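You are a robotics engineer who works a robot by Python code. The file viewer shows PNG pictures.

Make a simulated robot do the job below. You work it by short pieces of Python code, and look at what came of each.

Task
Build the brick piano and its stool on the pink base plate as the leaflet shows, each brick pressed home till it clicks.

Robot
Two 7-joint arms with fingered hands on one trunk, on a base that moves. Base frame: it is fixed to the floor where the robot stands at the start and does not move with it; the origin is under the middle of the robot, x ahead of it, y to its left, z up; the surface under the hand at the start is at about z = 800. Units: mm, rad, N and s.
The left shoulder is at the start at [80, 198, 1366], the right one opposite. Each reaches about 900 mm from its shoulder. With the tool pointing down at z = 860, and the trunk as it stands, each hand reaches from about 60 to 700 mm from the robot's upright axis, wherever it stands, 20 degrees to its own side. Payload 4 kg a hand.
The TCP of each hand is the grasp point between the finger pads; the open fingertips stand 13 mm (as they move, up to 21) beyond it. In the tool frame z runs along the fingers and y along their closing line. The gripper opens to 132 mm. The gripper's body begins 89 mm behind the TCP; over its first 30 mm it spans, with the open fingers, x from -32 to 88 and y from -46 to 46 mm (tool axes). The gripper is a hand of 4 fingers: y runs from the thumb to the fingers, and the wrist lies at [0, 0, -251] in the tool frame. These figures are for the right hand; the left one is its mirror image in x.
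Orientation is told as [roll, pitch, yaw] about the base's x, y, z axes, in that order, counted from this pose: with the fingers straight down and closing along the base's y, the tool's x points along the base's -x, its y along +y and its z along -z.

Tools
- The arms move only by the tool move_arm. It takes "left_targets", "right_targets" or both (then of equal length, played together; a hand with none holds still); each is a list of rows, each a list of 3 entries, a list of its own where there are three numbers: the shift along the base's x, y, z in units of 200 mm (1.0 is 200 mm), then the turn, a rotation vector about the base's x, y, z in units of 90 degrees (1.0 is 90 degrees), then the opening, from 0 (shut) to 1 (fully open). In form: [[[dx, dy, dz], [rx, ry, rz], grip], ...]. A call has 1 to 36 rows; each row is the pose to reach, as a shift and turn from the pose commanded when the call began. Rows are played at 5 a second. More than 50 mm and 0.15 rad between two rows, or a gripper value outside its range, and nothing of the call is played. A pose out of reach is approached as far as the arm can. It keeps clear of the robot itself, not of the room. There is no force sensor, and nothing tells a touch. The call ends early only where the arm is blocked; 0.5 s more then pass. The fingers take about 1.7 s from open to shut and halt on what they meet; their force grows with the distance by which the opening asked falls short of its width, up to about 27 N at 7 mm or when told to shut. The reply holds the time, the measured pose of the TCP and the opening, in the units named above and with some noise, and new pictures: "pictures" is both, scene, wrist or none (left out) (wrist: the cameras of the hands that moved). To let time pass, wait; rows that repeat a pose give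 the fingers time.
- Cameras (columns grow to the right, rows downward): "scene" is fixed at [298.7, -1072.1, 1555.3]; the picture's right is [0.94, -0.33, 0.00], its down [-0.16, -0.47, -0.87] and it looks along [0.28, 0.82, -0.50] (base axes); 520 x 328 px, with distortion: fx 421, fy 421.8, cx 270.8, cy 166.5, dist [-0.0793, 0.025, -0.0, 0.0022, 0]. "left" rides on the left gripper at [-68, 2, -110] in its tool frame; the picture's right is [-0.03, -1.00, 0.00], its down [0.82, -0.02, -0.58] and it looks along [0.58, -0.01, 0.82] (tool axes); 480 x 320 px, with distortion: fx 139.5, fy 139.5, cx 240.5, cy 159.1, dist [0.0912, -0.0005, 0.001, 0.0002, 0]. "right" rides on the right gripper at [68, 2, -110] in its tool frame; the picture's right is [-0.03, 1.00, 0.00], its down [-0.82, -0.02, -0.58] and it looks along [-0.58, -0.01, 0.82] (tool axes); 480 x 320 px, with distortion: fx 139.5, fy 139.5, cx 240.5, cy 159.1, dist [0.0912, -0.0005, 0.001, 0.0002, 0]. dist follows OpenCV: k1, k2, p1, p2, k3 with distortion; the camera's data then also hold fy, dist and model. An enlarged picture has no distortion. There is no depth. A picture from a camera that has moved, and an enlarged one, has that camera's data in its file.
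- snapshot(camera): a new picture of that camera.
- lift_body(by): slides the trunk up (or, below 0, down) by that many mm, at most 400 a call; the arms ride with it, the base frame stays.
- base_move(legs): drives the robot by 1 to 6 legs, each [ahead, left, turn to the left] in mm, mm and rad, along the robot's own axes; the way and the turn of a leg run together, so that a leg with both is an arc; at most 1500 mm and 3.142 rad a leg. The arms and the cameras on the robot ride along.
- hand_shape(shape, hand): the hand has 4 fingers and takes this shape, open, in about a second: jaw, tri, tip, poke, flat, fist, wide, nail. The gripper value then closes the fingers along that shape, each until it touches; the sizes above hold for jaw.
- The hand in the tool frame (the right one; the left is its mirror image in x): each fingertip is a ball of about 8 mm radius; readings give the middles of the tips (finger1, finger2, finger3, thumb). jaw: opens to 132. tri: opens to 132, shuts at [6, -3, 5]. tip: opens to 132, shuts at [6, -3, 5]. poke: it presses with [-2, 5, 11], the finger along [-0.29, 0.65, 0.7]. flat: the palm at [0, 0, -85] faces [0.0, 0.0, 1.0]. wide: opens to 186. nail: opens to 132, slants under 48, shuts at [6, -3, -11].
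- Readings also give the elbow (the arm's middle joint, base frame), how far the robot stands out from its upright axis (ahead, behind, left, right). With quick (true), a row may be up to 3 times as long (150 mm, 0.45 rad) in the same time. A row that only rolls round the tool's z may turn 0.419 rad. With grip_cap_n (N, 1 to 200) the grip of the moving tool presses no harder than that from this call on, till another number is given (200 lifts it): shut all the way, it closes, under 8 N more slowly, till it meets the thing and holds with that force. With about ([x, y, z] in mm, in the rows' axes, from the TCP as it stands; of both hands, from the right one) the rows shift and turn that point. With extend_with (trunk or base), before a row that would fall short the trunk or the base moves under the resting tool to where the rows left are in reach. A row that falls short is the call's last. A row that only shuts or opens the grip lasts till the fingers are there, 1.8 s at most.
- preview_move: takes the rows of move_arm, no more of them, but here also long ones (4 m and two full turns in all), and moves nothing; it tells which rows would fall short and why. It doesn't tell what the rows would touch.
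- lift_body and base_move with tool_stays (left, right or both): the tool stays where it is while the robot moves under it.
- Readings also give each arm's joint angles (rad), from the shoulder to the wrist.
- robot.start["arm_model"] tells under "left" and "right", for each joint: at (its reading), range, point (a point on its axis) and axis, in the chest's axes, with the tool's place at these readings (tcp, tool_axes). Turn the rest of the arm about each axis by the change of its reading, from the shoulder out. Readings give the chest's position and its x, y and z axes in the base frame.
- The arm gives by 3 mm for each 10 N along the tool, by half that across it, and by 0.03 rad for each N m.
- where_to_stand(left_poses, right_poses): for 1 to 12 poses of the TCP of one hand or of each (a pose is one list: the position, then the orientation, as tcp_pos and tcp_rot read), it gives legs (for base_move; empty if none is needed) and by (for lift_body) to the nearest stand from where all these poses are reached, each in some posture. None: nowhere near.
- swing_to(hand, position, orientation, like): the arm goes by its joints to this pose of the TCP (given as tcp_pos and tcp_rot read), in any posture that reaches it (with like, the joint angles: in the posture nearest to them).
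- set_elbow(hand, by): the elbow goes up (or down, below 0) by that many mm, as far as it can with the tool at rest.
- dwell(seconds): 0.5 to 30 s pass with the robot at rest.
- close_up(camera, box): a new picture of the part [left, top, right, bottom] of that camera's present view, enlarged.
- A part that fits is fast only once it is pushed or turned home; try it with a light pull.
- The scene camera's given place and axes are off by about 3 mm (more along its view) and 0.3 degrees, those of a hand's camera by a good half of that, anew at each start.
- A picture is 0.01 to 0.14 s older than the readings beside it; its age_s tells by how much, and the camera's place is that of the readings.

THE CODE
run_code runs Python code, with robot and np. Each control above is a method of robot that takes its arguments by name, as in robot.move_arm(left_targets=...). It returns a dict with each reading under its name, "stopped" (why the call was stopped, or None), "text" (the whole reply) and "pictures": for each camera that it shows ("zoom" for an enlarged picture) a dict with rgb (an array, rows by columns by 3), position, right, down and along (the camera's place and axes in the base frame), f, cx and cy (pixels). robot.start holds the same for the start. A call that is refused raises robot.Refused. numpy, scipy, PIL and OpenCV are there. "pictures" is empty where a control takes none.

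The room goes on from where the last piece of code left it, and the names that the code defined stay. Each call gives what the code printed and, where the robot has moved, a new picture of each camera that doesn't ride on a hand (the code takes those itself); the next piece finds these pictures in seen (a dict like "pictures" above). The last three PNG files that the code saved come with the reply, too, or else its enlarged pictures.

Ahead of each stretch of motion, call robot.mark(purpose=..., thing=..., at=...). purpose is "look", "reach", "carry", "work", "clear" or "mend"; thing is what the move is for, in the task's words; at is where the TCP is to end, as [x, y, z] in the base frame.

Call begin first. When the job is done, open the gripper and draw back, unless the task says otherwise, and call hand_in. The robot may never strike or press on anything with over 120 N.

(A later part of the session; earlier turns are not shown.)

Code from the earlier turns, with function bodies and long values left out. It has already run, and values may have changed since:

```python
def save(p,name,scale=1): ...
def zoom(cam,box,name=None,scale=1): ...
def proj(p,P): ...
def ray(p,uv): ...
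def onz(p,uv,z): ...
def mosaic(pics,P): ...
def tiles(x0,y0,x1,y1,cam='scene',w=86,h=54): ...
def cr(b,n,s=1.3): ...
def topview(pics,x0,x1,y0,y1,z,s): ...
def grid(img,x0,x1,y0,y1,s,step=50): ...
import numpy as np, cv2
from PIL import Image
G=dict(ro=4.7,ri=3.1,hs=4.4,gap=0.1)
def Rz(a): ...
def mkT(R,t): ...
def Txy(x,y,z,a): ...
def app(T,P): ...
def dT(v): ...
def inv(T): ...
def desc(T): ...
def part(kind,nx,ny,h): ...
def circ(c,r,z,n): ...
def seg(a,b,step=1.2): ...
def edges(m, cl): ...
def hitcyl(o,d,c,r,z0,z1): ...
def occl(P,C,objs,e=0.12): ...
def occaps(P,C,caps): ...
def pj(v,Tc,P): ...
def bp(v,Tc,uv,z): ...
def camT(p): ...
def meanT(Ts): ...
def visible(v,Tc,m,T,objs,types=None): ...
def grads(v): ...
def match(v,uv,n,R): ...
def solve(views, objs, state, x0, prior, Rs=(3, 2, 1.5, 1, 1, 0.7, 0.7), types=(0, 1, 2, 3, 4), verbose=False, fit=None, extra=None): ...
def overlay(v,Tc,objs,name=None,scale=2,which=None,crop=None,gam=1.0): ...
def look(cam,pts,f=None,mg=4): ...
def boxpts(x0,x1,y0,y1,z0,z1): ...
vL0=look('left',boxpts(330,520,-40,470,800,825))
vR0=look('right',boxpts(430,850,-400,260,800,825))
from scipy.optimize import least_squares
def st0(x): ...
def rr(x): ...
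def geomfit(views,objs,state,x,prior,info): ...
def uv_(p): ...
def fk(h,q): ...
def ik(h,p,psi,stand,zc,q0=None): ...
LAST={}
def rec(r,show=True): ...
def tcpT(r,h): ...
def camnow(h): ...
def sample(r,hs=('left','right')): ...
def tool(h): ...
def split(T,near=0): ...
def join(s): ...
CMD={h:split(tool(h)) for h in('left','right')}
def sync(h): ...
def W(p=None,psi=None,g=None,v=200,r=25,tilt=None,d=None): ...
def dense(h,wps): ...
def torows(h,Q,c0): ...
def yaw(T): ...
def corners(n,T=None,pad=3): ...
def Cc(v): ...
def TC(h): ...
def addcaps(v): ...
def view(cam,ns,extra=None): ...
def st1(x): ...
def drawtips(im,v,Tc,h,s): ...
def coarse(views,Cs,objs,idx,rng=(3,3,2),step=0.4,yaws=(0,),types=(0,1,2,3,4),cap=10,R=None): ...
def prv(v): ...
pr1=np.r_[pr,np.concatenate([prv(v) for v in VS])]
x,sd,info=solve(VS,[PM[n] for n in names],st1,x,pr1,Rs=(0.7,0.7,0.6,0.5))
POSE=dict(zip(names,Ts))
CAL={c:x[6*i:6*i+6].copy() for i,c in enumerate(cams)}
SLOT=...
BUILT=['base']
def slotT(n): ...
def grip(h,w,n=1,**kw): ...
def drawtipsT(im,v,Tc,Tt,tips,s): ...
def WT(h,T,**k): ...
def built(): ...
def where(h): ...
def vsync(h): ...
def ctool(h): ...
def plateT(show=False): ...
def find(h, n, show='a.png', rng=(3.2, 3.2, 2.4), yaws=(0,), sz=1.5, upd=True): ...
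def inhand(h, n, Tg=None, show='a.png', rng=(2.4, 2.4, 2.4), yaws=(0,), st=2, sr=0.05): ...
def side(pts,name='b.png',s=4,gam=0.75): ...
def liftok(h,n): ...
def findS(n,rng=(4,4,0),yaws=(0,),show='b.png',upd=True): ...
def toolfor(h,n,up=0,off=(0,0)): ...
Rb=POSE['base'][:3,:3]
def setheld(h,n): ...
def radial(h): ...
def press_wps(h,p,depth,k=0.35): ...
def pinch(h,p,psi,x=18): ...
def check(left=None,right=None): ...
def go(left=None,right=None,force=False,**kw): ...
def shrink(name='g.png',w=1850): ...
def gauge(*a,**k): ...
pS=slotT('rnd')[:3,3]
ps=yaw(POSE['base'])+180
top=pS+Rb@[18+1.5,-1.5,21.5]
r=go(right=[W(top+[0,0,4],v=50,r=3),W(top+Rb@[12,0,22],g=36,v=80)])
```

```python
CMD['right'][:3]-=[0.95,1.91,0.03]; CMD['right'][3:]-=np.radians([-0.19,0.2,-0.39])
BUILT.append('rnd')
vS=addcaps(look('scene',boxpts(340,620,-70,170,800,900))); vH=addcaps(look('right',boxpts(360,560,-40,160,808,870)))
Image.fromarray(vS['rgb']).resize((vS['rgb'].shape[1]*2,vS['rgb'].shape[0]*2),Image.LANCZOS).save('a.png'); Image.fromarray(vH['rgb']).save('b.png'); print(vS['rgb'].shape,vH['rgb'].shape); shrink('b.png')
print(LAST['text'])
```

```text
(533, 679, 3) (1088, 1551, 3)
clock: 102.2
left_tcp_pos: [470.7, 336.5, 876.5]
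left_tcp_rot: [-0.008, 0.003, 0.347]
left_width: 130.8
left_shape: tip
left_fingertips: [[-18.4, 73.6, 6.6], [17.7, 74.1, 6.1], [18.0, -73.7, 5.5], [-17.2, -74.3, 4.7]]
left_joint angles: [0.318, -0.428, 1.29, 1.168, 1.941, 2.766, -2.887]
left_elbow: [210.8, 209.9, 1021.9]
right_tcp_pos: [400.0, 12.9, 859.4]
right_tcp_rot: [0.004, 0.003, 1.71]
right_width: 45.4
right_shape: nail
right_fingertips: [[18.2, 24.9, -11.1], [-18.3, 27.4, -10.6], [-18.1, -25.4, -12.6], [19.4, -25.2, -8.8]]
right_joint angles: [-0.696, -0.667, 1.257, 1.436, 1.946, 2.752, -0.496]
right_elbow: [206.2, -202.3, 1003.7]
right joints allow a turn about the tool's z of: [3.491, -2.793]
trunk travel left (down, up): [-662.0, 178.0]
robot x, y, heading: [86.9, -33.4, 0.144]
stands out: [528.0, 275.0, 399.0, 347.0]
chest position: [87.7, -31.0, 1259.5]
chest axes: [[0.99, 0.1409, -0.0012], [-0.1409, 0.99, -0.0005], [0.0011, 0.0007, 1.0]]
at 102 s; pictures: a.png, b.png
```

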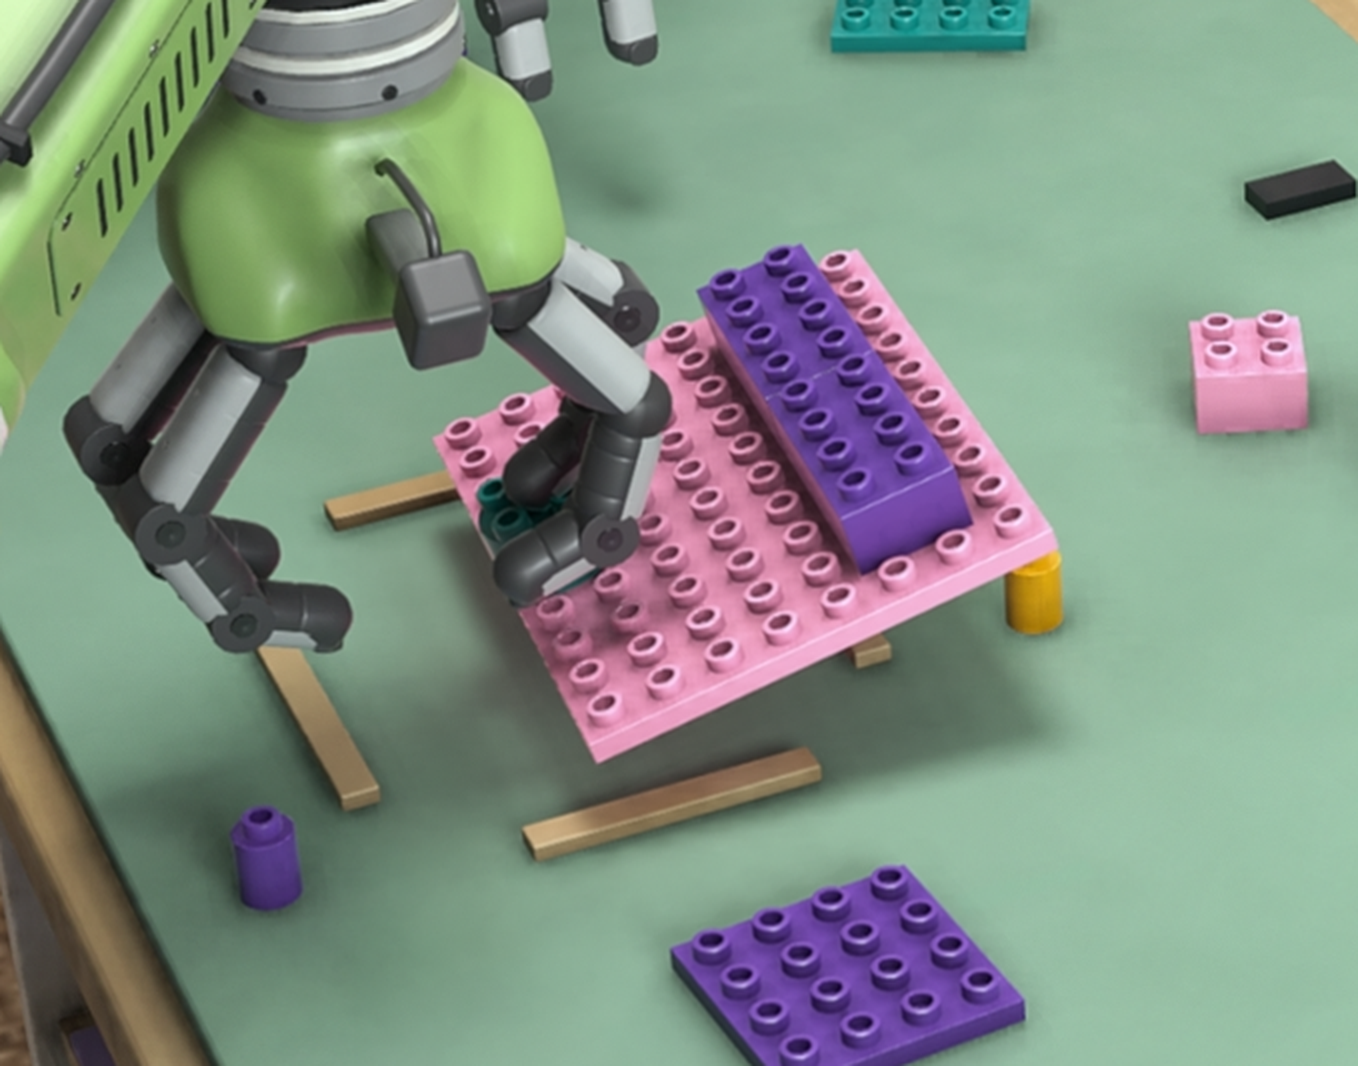

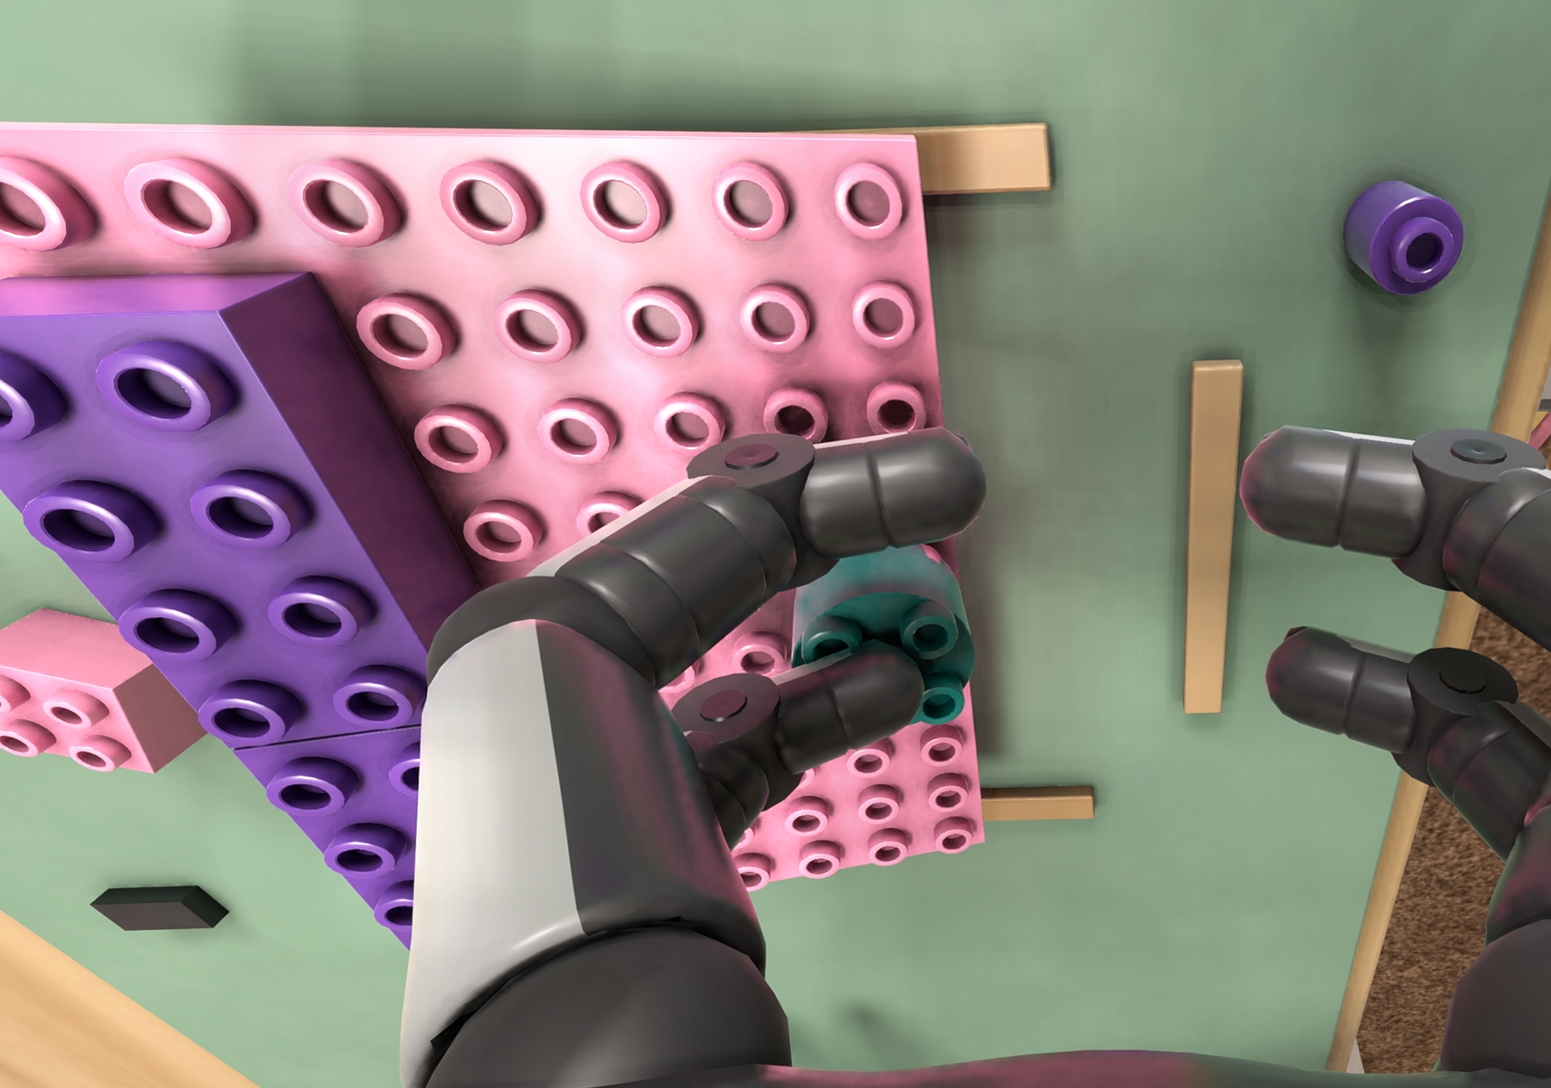

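```python
B0=POSE['base'].copy(); CS,CH=Cc(vS),Cc(vH)
ob=[(vH,CH,(80,-64,6.4),(916,137)),(vH,CH,(72,-56,10.7),(869,201)),(vH,CH,(72,24,10.7),(182,200)),(vH,CH,(-72,-56,10.7),(955,840)),(vH,CH,(64,16,25.6),(220,312)),
(vS,CS,(-80,-64,6.4),(216.5,219)),(vS,CS,(80,-64,6.4),(298,372.5)),(vS,CS,(80,64,6.4),(526.5,265)),(vS,CS,(-80,64,6.4),(428,125))]
s=least_squares(lambda x:np.concatenate([pj(v,C_,app(B0@dT(x),p))-q for v,C_,p,q in ob]),np.r_[0,20,25,0.1,0,0]); print(np.round(s.x,3),np.round(s.fun,1))
def fitplate(views,Cs,Tg,Rs=(1.5,1.2,1,0.8,0.6,0.5)):
    ob=built(); Bi=inv(POSE['base']); hv=[i for i,v in enumerate(views) if v['cam']!='scene']
    def f(x):
        C=list(Cs)
        for k,i in enumerate(hv): C[i]=Cs[i]@dT(x[6+6*k:12+6*k])
        return C,[Tg@dT(x[:6])@Bi@o[1] for o in ob]
    x,sd,info=solve(views,[o[0] for o in ob],f,np.zeros(6+6*len(hv)),[5,5,5,.1,.1,.1]+[1,1,1,.003,.003,.003]*len(hv),Rs=Rs)
    C,Ts=f(x); print('plate vs home',desc(inv(B0)@Ts[0]),'sd',np.round(sd[:3],2)); return C,Ts
C_,Ts_=fitplate([vH,vS],[CH,CS],B0@dT(s.x))
al=[(o[0],T) for o,T in zip(built(),Ts_)]
overlay(vS,C_[1],al,'a.png',2); overlay(vH,C_[0],al,'b.png',1)
Tt=C_[0]@inv(dT(CAL['right']))@inv(TC('right')); print(np.round(split(Tt,CMD['right'][5])-CMD['right'],3))
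print('finger3 in rnd frame',app(inv(Ts_[0]@Txy(*SLOT['rnd'],0))@Tt,LAST['right_fingertips']).round(1))
PinT=inv(Tt)@Ts_[0]
```

```text
[14.519 47.697 39.11   0.241 -0.016 -0.064] [ 1.6 -1.9 -1.2  1.5 -1.9  6.1 -0.2 -0.1  1.4 -5.4  0.2  0.2 -3.3 -0.9  0.8  0.1  1.6  0.4]
plate vs home p=[14.91 47.17 39.79] rpy=[14.36 -0.24 -3.71] sd [0.72 0.1  0.48]
[ 0.766 -0.091 -0.033 -0.005  0.004 -0.005]
finger3 in rnd frame [[ 42.6 -61.4  43.5]
 [  6.4 -66.   44.2]
 [  3.4 -14.5  32.8]
 [ 40.9 -13.5  28.6]]
at 102 s; pictures: a.png, b.png
```

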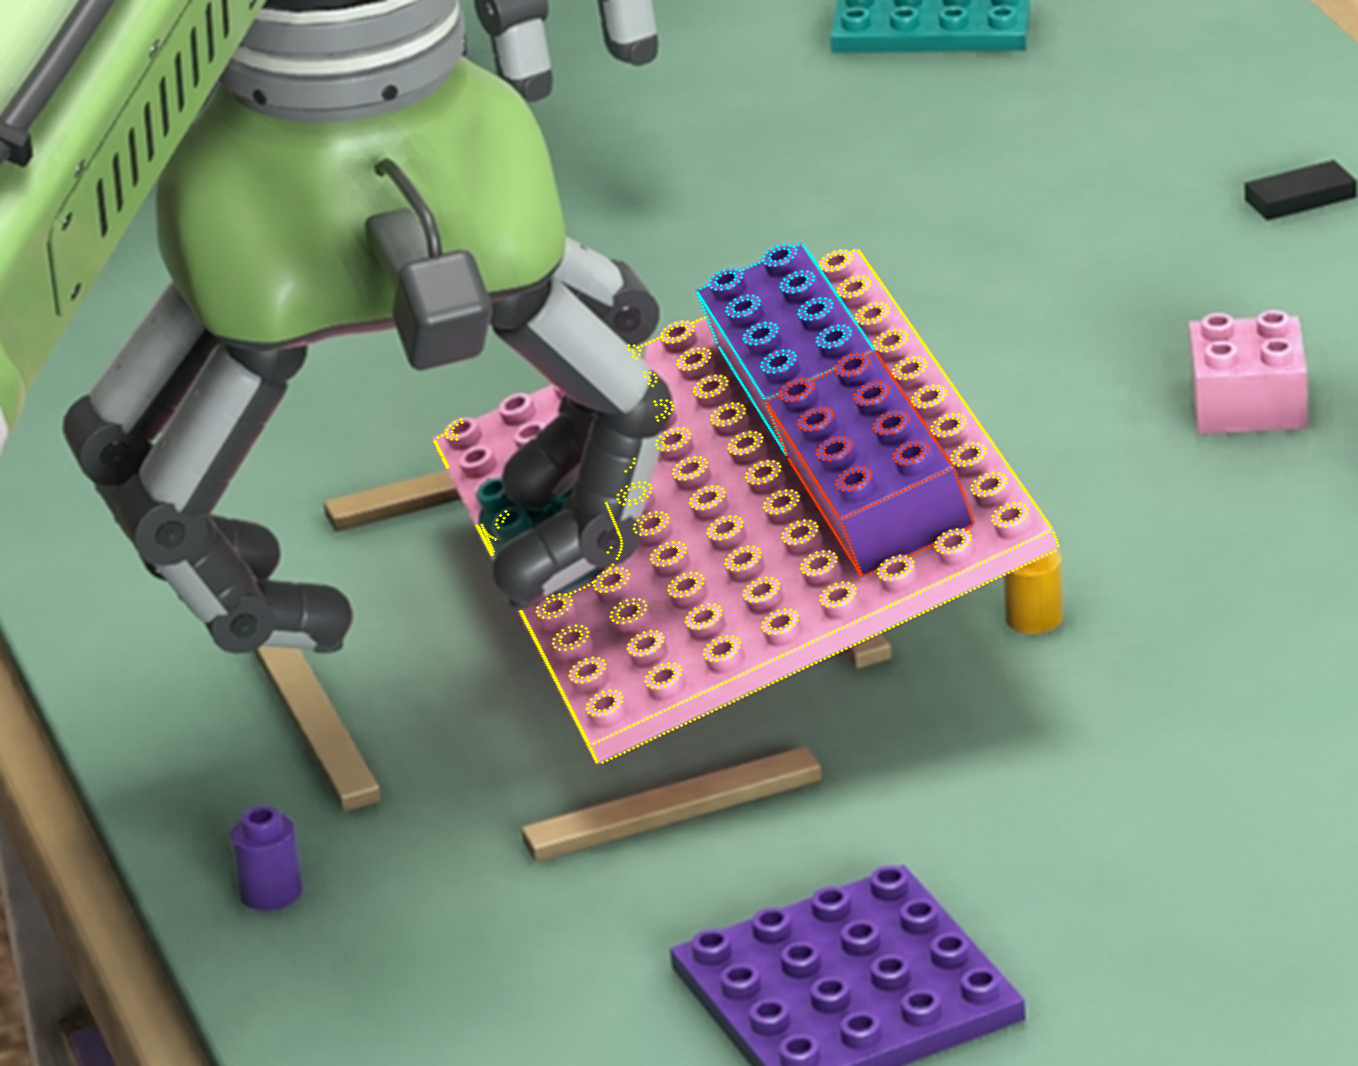

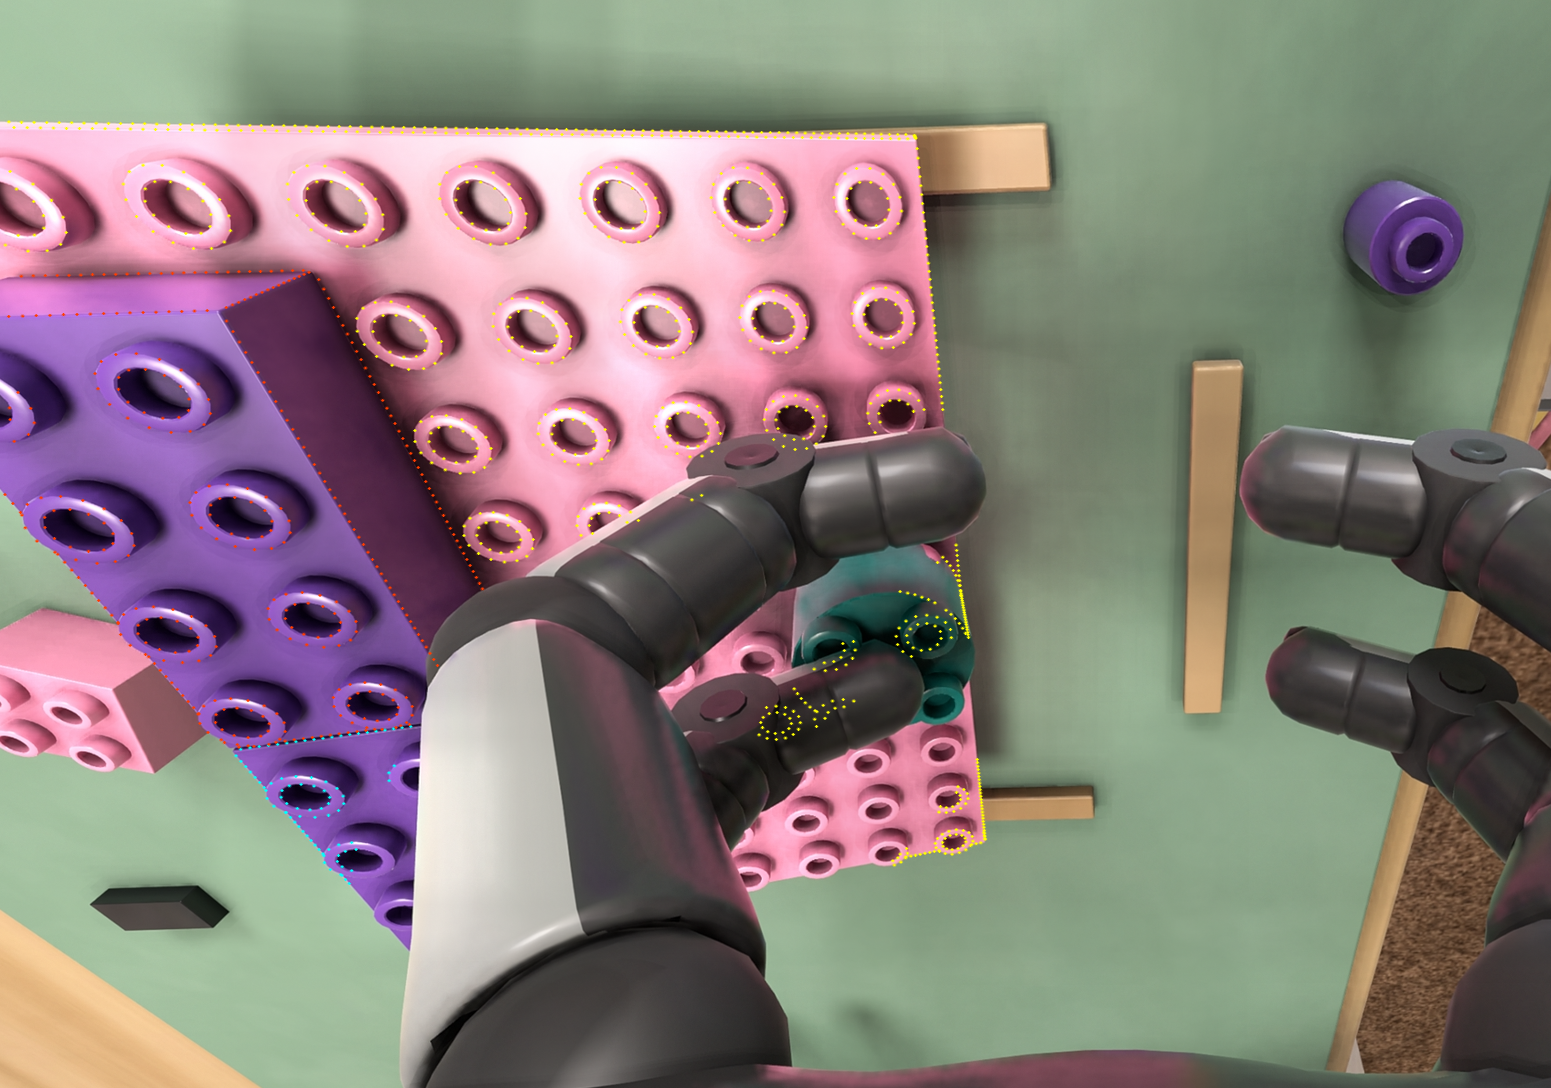

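```python
home=Txy(0,-0.55,0,0)@B0
def toolP(up): return Txy(0,0,up,0)@home@inv(PinT)
CMD['right']=split(Tt,CMD['right'][5])*0.5+CMD['right']*0.5
robot.mark(purpose='mend',thing='pink base plate',at=toolP(0)[:3,3].tolist())
ws=[WT('right',toolP(22),v=40,r=6),WT('right',toolP(8),v=30)]
print(check(right=ws))
```

```text
(True, 'every row is in reach\nright fingertips at the last pose, as now bent (base frame): [[342.0, -7.0, 867.0], [330.0, 28.0, 868.0], [400.0, 42.0, 852.0], [393.0, 3.0, 853.0]]')
at 102 s; pictures: scene
```

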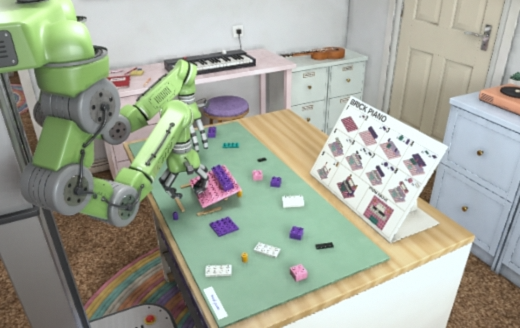

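```python
r=go(right=ws); print(r['right_fingertips'])
def plategauge(Tg,show=True):
    global PinT
    vS=addcaps(look('scene',boxpts(350,540,-60,150,800,860))); vH=addcaps(look('right',boxpts(370,520,-45,140,808,845)))
    ob=[(o[0],Tg@inv(POSE['base'])@o[1]) for o in built()]; CH=Cc(vH); CS=Cc(vS)
    s,d,a=coarse([vS],[CS],ob,list(range(len(ob))),rng=(3,3,3),step=0.6); Tg=Txy(*d,0)@Tg; ob=[(o[0],Txy(*d,0)@o[1]) for o in ob]
    s2,d2,a=coarse([vH],[CH],ob,list(range(len(ob))),rng=(3,3,3),step=0.6); print('scores',round(s,2),round(s2,2),d,d2)
    C_,Ts_=fitplate([vH,vS],[Txy(*(-d2),0)@CH,CS],Tg)
    al=[(o[0],T) for o,T in zip(built(),Ts_)]
    if show: overlay(vS,C_[1],al,'a.png',2.5); overlay(vH,C_[0],al,'b.png',0.9)
    Tt=C_[0]@inv(dT(CAL['right']))@inv(TC('right')); print('tool - cmd',np.round(split(Tt,CMD['right'][5])-CMD['right'],3)); PinT=inv(Tt)@Ts_[0]
    return Ts_[0],Tt
Tp,Tt=plategauge(ctool('right')@PinT)
```

```text
right t=104.5 rows 8 at [362.    16.41 849.38] psi 101.22 tilt [-2.11 14.15] | err [0.62 1.6  0.27] mm [-0.01 -0.33 -0.35] deg | w 36.0 elbow [214.0, -198.8, 1034.7]
[[18.7, 26.4, -11.3], [-18.6, 26.2, -11.2], [-17.4, -26.2, -10.4], [19.0, -26.7, -10.5]]
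scores 0.5 0.45 [-1.8 -1.2 -3. ] [ 1.8  1.2 -1.2]
plate vs home p=[1.76 -2.20 5.03] rpy=[0.06 -0.22 -0.11] sd [0.79 0.26 0.53]
tool - cmd [-1.285  0.229  1.329 -0.001 -0.006 -0.006]
at 104 s; pictures: scene, a.png, b.png
```

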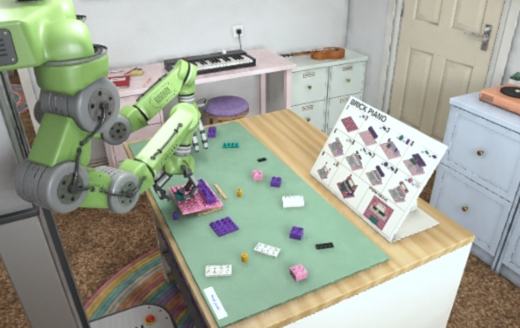

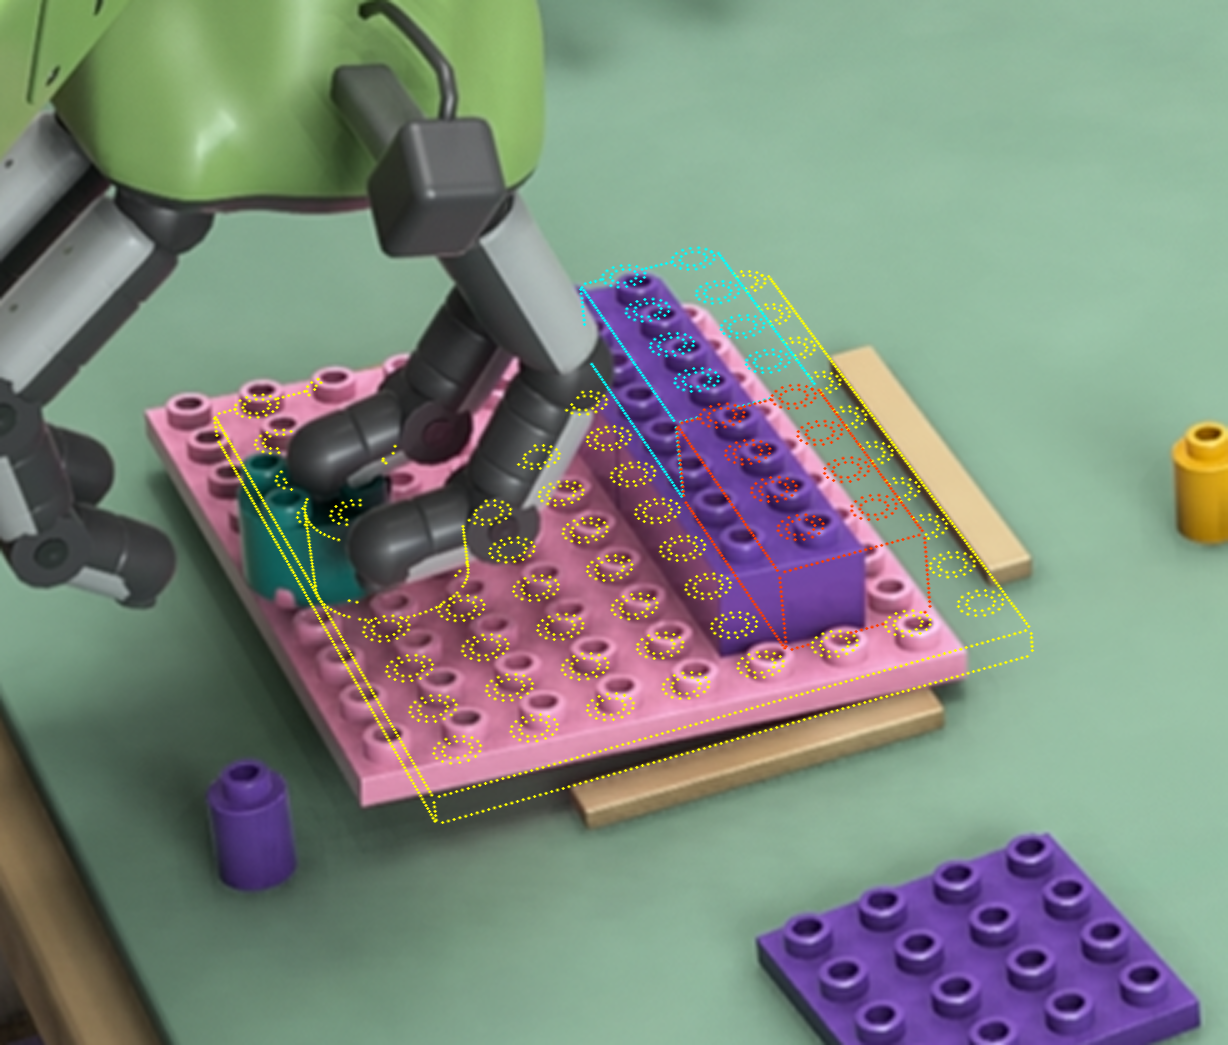

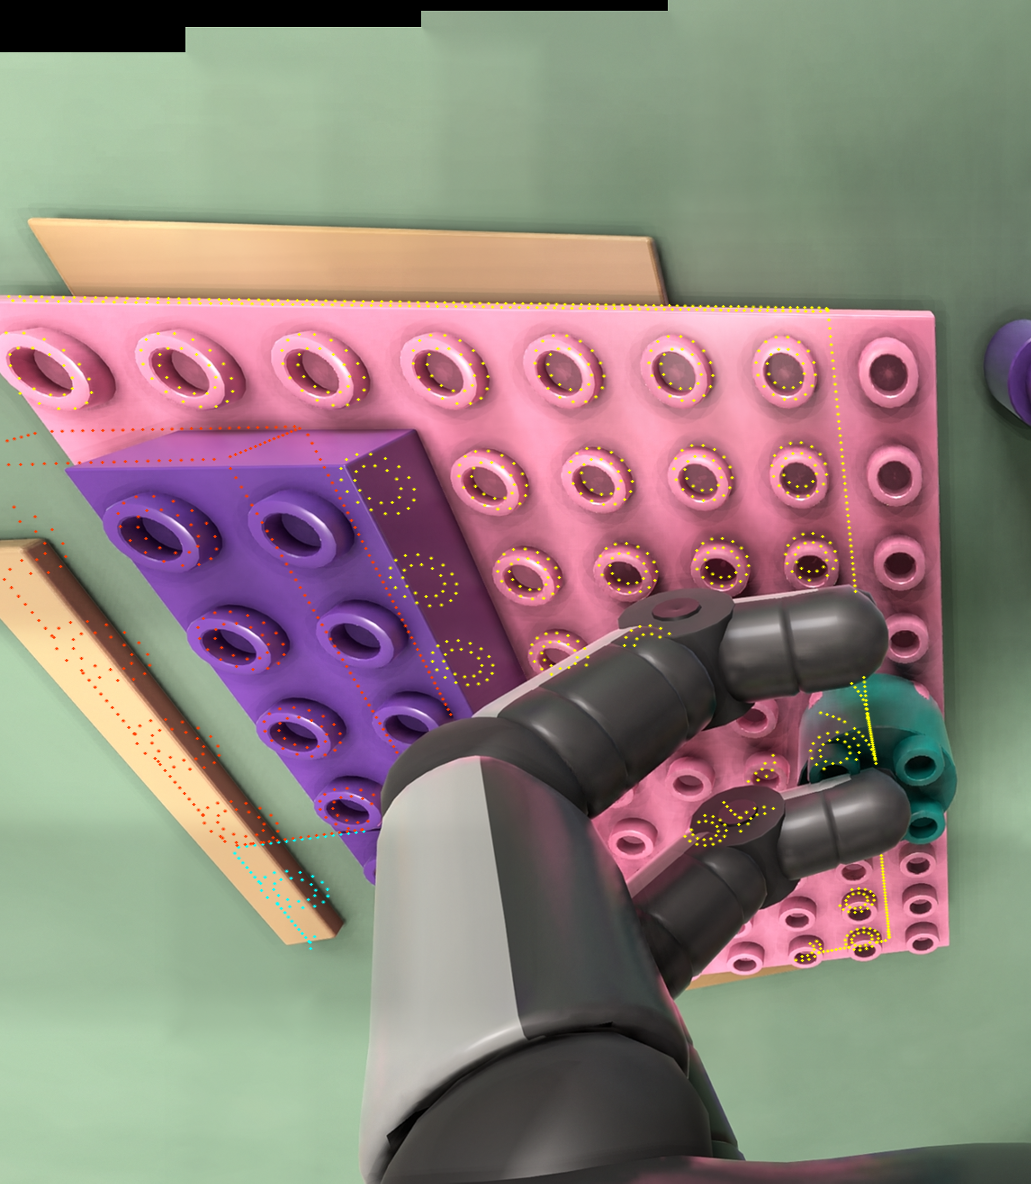

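```python
vS=addcaps(look('scene',boxpts(350,540,-60,150,800,860))); vH=addcaps(look('right',boxpts(370,520,-45,140,808,845))); CS,CH=Cc(vS),Cc(vH)
ob=[(vH,CH,(80,-64,6.4),(934/.9,318/.9)),(vH,CH,(72,-56,10.7),(889/.9,372/.9)),(vH,CH,(72,24,10.7),(308/.9,367/.9)),(vH,CH,(-72,-56,10.7),(922/.9,942/.9)),(vH,CH,(64,16,25.6),(344/.9,467/.9)),
(vS,CS,(-80,-64,6.4),(145/2.5,412/2.5)),(vS,CS,(80,-64,6.4),(360/2.5,780/2.5)),(vS,CS,(80,64,6.4),(965/2.5,650/2.5)),(vS,CS,(64,16,25.6),(718/2.5,577/2.5))]
s=least_squares(lambda x:np.concatenate([pj(v,C_,app(B0@dT(x),p))-q for v,C_,p,q in ob]),np.r_[0,-15,5,0,0,0]); print(np.round(s.x,3),np.round(s.fun,1))
Tp,Tt=plategauge(B0@dT(s.x))
print('tips in rnd frame',app(inv(Tp@Txy(*SLOT['rnd'],0))@Tt,LAST['right_fingertips']).round(1))
```

```text
[  1.296 -16.839   6.931  -0.075  -0.036  -0.002] [ 1.5 -4.5 -0.9  4.   0.4  5.5 -2.  -0.8 -0.3 -5.3 -0.2 -0.1 -1.  -1.4  0.3 -1.4 -1.  -0.8]
scores 0.85 0.74 [ 0.  -3.   1.2] [ 0.   3.  -1.8]
plate vs home p=[3.87 -17.58 8.33] rpy=[-4.71 -1.60 0.16] sd [0.7  0.22 0.42]
tool - cmd [ 0.691 -1.234  1.675 -0.001 -0.005 -0.006]
tips in rnd frame [[ 42.2 -48.9  36.4]
 [  5.  -50.7  37.6]
 [  3.2   0.8  28. ]
 [ 39.5   3.2  26.8]]
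at 104 s; pictures: a.png, b.png
```

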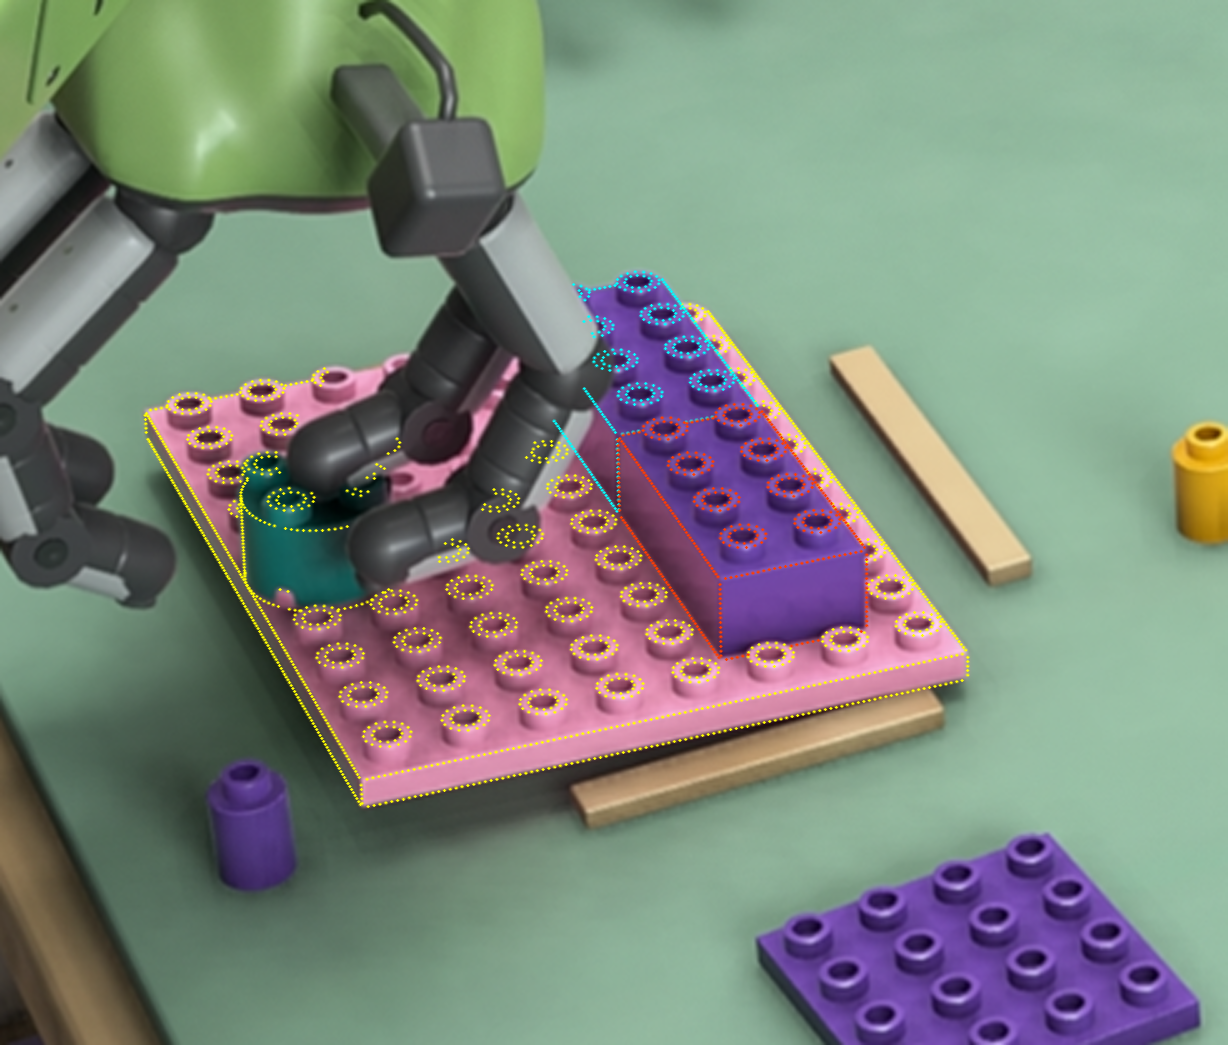

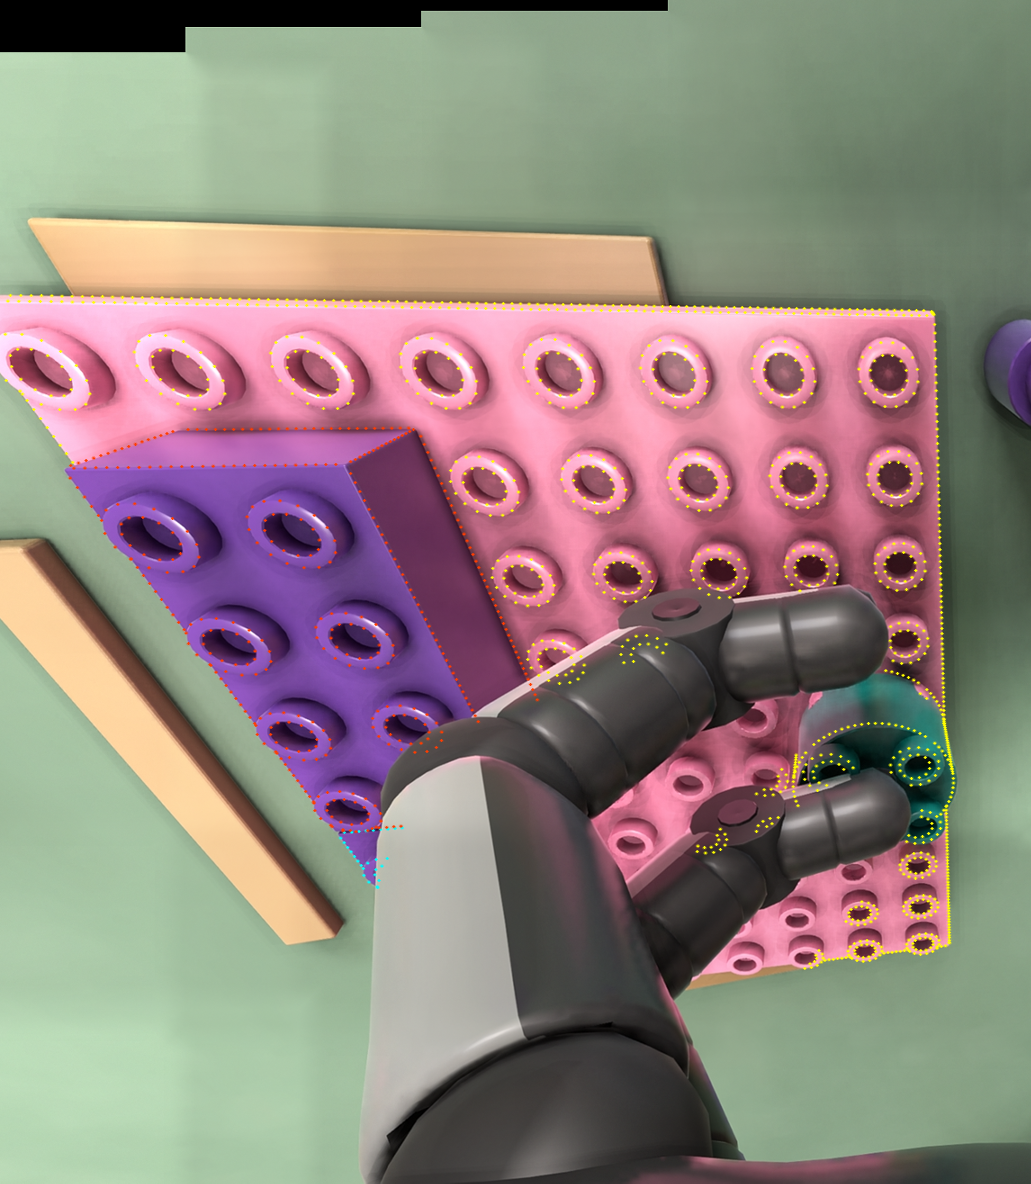

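```python
Cs0=st1(x)[0] if len(x)==len(pr1) else None
print(Cs0 is not None)
cS,cL,cR=Cs0[0],Cs0[1],Cs0[2]
# params: Lf, Ls, W, H, gapx, gapy, ox, oy
def spt(q,which,a,b,t):
    Lf,Ls,Wd,H,gx,gy,ox,oy=q
    if which in'fb': sg=-1 if which=='f' else 1; p=[ox+a*Lf/2,oy+sg*(64+gy+b*Wd),t*H]
    else: sg=-1 if which=='l' else 1; p=[ox+sg*(80+gx+b*Wd),oy+a*Ls/2,t*H]
    return app(B0,p)
so=[(vL0,cL,('f',-1,1,1),(1390,434)),(vL0,cL,('f',1,1,1),(1668,398)),(vL0,cL,('f',1,0,1),(1674,371)),(vL0,cL,('f',-1,0,1),(1392,405)),(vL0,cL,('l',1,1,1),(1269,15)),(vL0,cL,('l',-1,1,1),(1269,331)),(vL0,cL,('l',-1,0,1),(1298,328)),
(vR0,cR,('r',1,1,1),(1326,235)),(vR0,cR,('b',1,1,1),(1442,341)),(vR0,cR,('b',1,0,1),(1448,309)),(vR0,cR,('b',-1,1,1),(1753,283)),(vR0,cR,('b',-1,0,1),(1766,252)),
(vS,CS,('b',-1,0,1),(830/2.5,358/2.5)),(vS,CS,('b',-1,1,1),(870/2.5,347/2.5)),(vS,CS,('b',1,1,1),(1031/2.5,562/2.5)),(vS,CS,('b',1,0,1),(990/2.5,572/2.5)),(vS,CS,('b',1,0,0),(991/2.5,587/2.5)),(vS,CS,('r',-1,1,0),(587/2.5,828/2.5)),(vS,CS,('r',-1,1,1),(586/2.5,812/2.5)),(vS,CS,('r',-1,0,1),(571/2.5,788/2.5)),(vS,CS,('r',1,1,1),(943/2.5,712/2.5))]
s=least_squares(lambda q:np.concatenate([pj(v,C_,spt(q,*k))-u for v,C_,k,u in so]),[96,77,10,4,.5,.5,0,0]); SQ=s.x; print(np.round(s.x,2),np.round(s.fun,1))
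Lf,Ls,Wd,H,gx,gy,ox,oy=SQ; g2=2*G['gap']
STR=[(part('tile',1,1,H),B0@Txy(ox,oy+sg*(64+gy+Wd/2),0,0)) for sg in(-1,1)]+[(part('tile',1,1,H),B0@Txy(ox+sg*(80+gx+Wd/2),oy,0,0)) for sg in(-1,1)]
for i,(m,_) in enumerate(STR): m['nx'],m['ny']=((Lf+g2)/16,(Wd+g2)/16) if i<2 else ((Wd+g2)/16,(Ls+g2)/16)
home=B0@Txy(ox,oy,0,0)
def fitplate(views,Cs,Tg,Rs=(1.5,1.2,1,0.8,0.6,0.5)):
    ob=built(); Bi=inv(POSE['base']); hv=[i for i,v in enumerate(views) if v['cam']!='scene']
    def f(x):
        C=list(Cs)
        for k,i in enumerate(hv): C[i]=Cs[i]@dT(x[6+6*k:12+6*k])
        return C,[Tg@dT(x[:6])@Bi@o[1] for o in ob]+[o[1] for o in STR]
    x,sd,info=solve(views,[o[0] for o in ob+STR],f,np.zeros(6+6*len(hv)),[5,5,5,.1,.1,.1]+[1,1,1,.003,.003,.003]*len(hv),Rs=Rs)
    C,Ts=f(x); print('plate vs home',desc(inv(home)@Ts[0]),'sd',np.round(sd[:3],2)); return C,Ts
def plategauge(Tg,show=True,rng=(3,3,3)):
    global PinT
    vS=addcaps(look('scene',boxpts(350,540,-60,150,800,860))); vH=addcaps(look('right',boxpts(370,530,-45,140,808,845)))
    ob=[(o[0],Tg@inv(POSE['base'])@o[1]) for o in built()]; CH=Cc(vH); CS=Cc(vS); nb=len(ob)
    s,d,a=coarse([vS,vH],[CS,CH],ob+STR,list(range(nb)),rng=rng,step=0.6); Tg=Txy(*d,0)@Tg; ob=[(o[0],Txy(*d,0)@o[1]) for o in ob]
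    s2,d2,a=coarse([vH],[CH],ob+STR,list(range(nb+4)),rng=(1.8,1.8,1.8),step=0.45); print('scores',round(s,2),round(s2,2),d,d2)
    C_,Ts_=fitplate([vH,vS],[Txy(*(-d2),0)@CH,CS],Tg)
    al=[(o[0],T) for o,T in zip(built()+STR,Ts_)]
    if show: overlay(vS,C_[1],al,'a.png',2.2); overlay(vH,C_[0],al,'b.png',0.8)
    Tt=C_[0]@inv(dT(CAL['right']))@inv(TC('right')); print('tool - cmd',np.round(split(Tt,CMD['right'][5])-CMD['right'],3)); PinT=inv(Tt)@Ts_[0]
    return Ts_[0],Tt
Tp,Tt=plategauge(Tp)
```

```text
True
[95.66 76.    8.95  4.89  1.78  1.46  0.25  0.02] [-0.  -0.2 -0.7  0.7  0.8 -1.4  0.1  1.  -0.4 -0.5  0.4  0.7 -1.8 -0.   1.8 -0.4 -1.8 -0.3 -0.5  0.6 -1.7  0.5 -0.7 -1.9  0.2 -0.9 -0.7 -0.5 -0.8 -1.4 -0.2
 -1.  -0.   0.7  0.7  1.2  0.2 -0.3  0.5 -0.1 -0.2 -1.1]
scores 0.8 0.72 [ 0.   3.  -1.2] [0. 0. 0.]
plate vs home p=[0.95 -16.75 6.65] rpy=[-4.34 -1.51 0.08] sd [0.04 0.07 0.09]
tool - cmd [ 0.883  1.545 -0.577  0.003 -0.012 -0.008]
at 104 s; pictures: a.png, b.png
```

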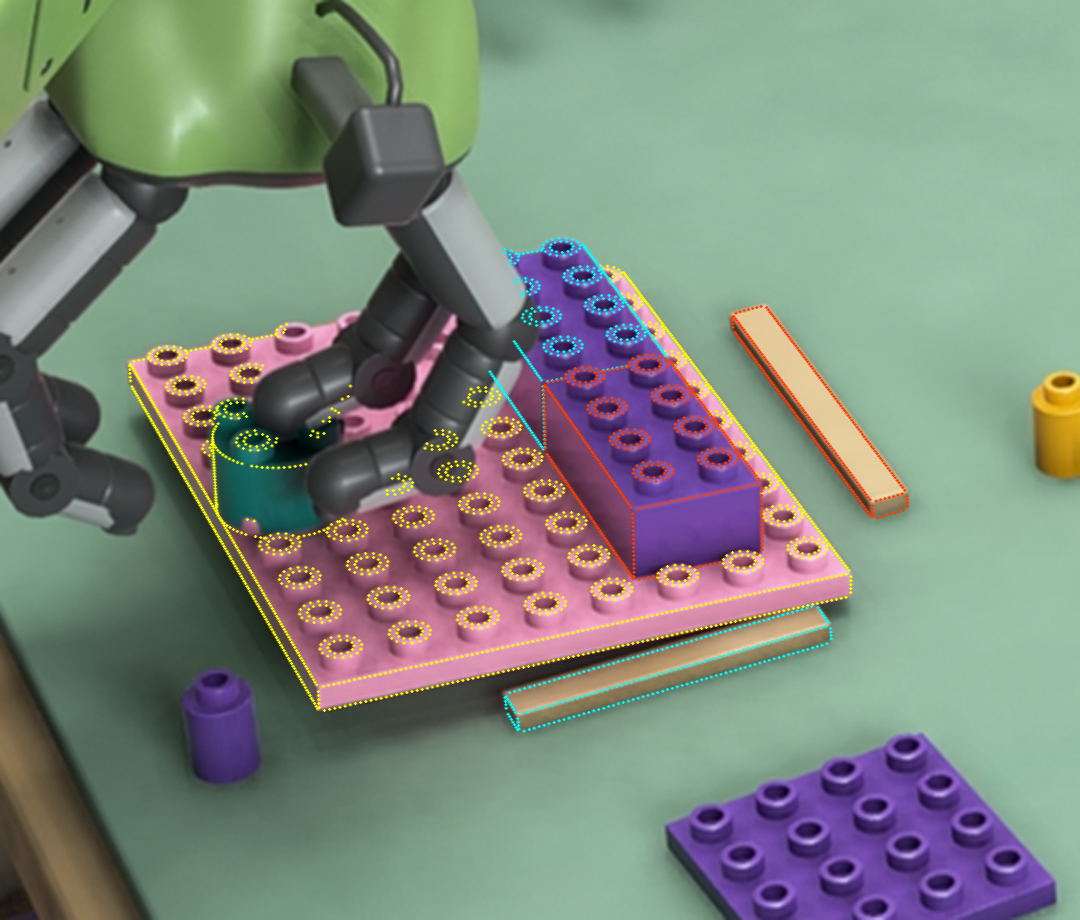

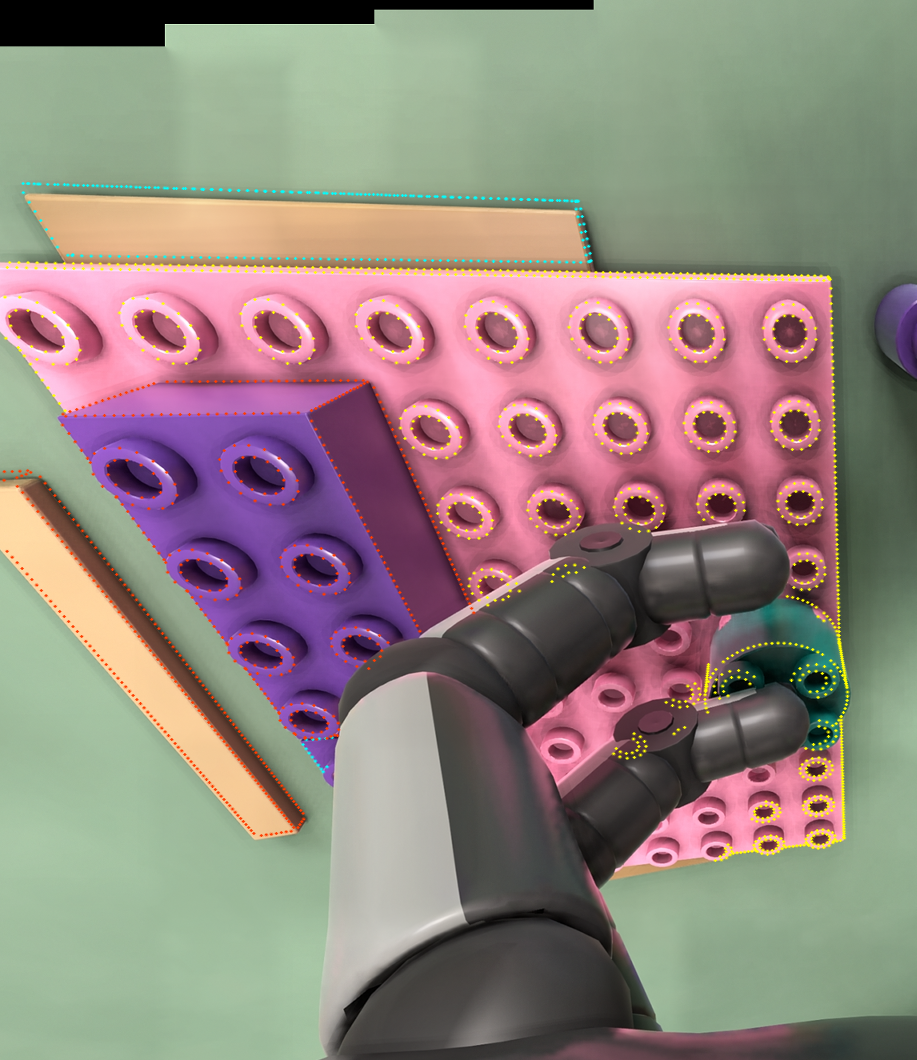

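```python
def ptarget(x,y,z,rx): return home@dT(np.r_[x,y,z,np.radians(rx),0,0])
Tcur=home@Txy(1.1,0,0,0)@inv(home)@Tp
M=ptarget(0,-0.3,4.6,-3.2)@inv(Tcur)
r=go(right=[WT('right',M@ctool('right'),v=20)]); print(r['right_fingertips'])
Tp,Tt=plategauge(ptarget(0,-0.3,4.6,-3.2))
```

```text
right t=105.7 rows 5 at [378.48  18.62 844.8 ] psi 101.40 tilt [-0.61 13.34] | err [ 1.67  0.35 -0.24] mm [-0.15 -0.22 -0.29] deg | w 35.9 elbow [218.5, -190.0, 1028.9]
[[18.7, 26.4, -11.3], [-18.6, 26.2, -11.2], [-18.0, -25.4, -11.5], [19.0, -26.7, -10.5]]
scores 0.68 0.57 [-1.2  0.   0.6] [0.9  0.9  0.45]
plate vs home p=[-0.09 -2.43 4.54] rpy=[-4.47 -0.06 1.65] sd [0.04 0.06 0.08]
tool - cmd [ 0.687 -0.675  0.415 -0.005  0.    -0.005]
at 106 s; pictures: scene, a.png, b.png
```

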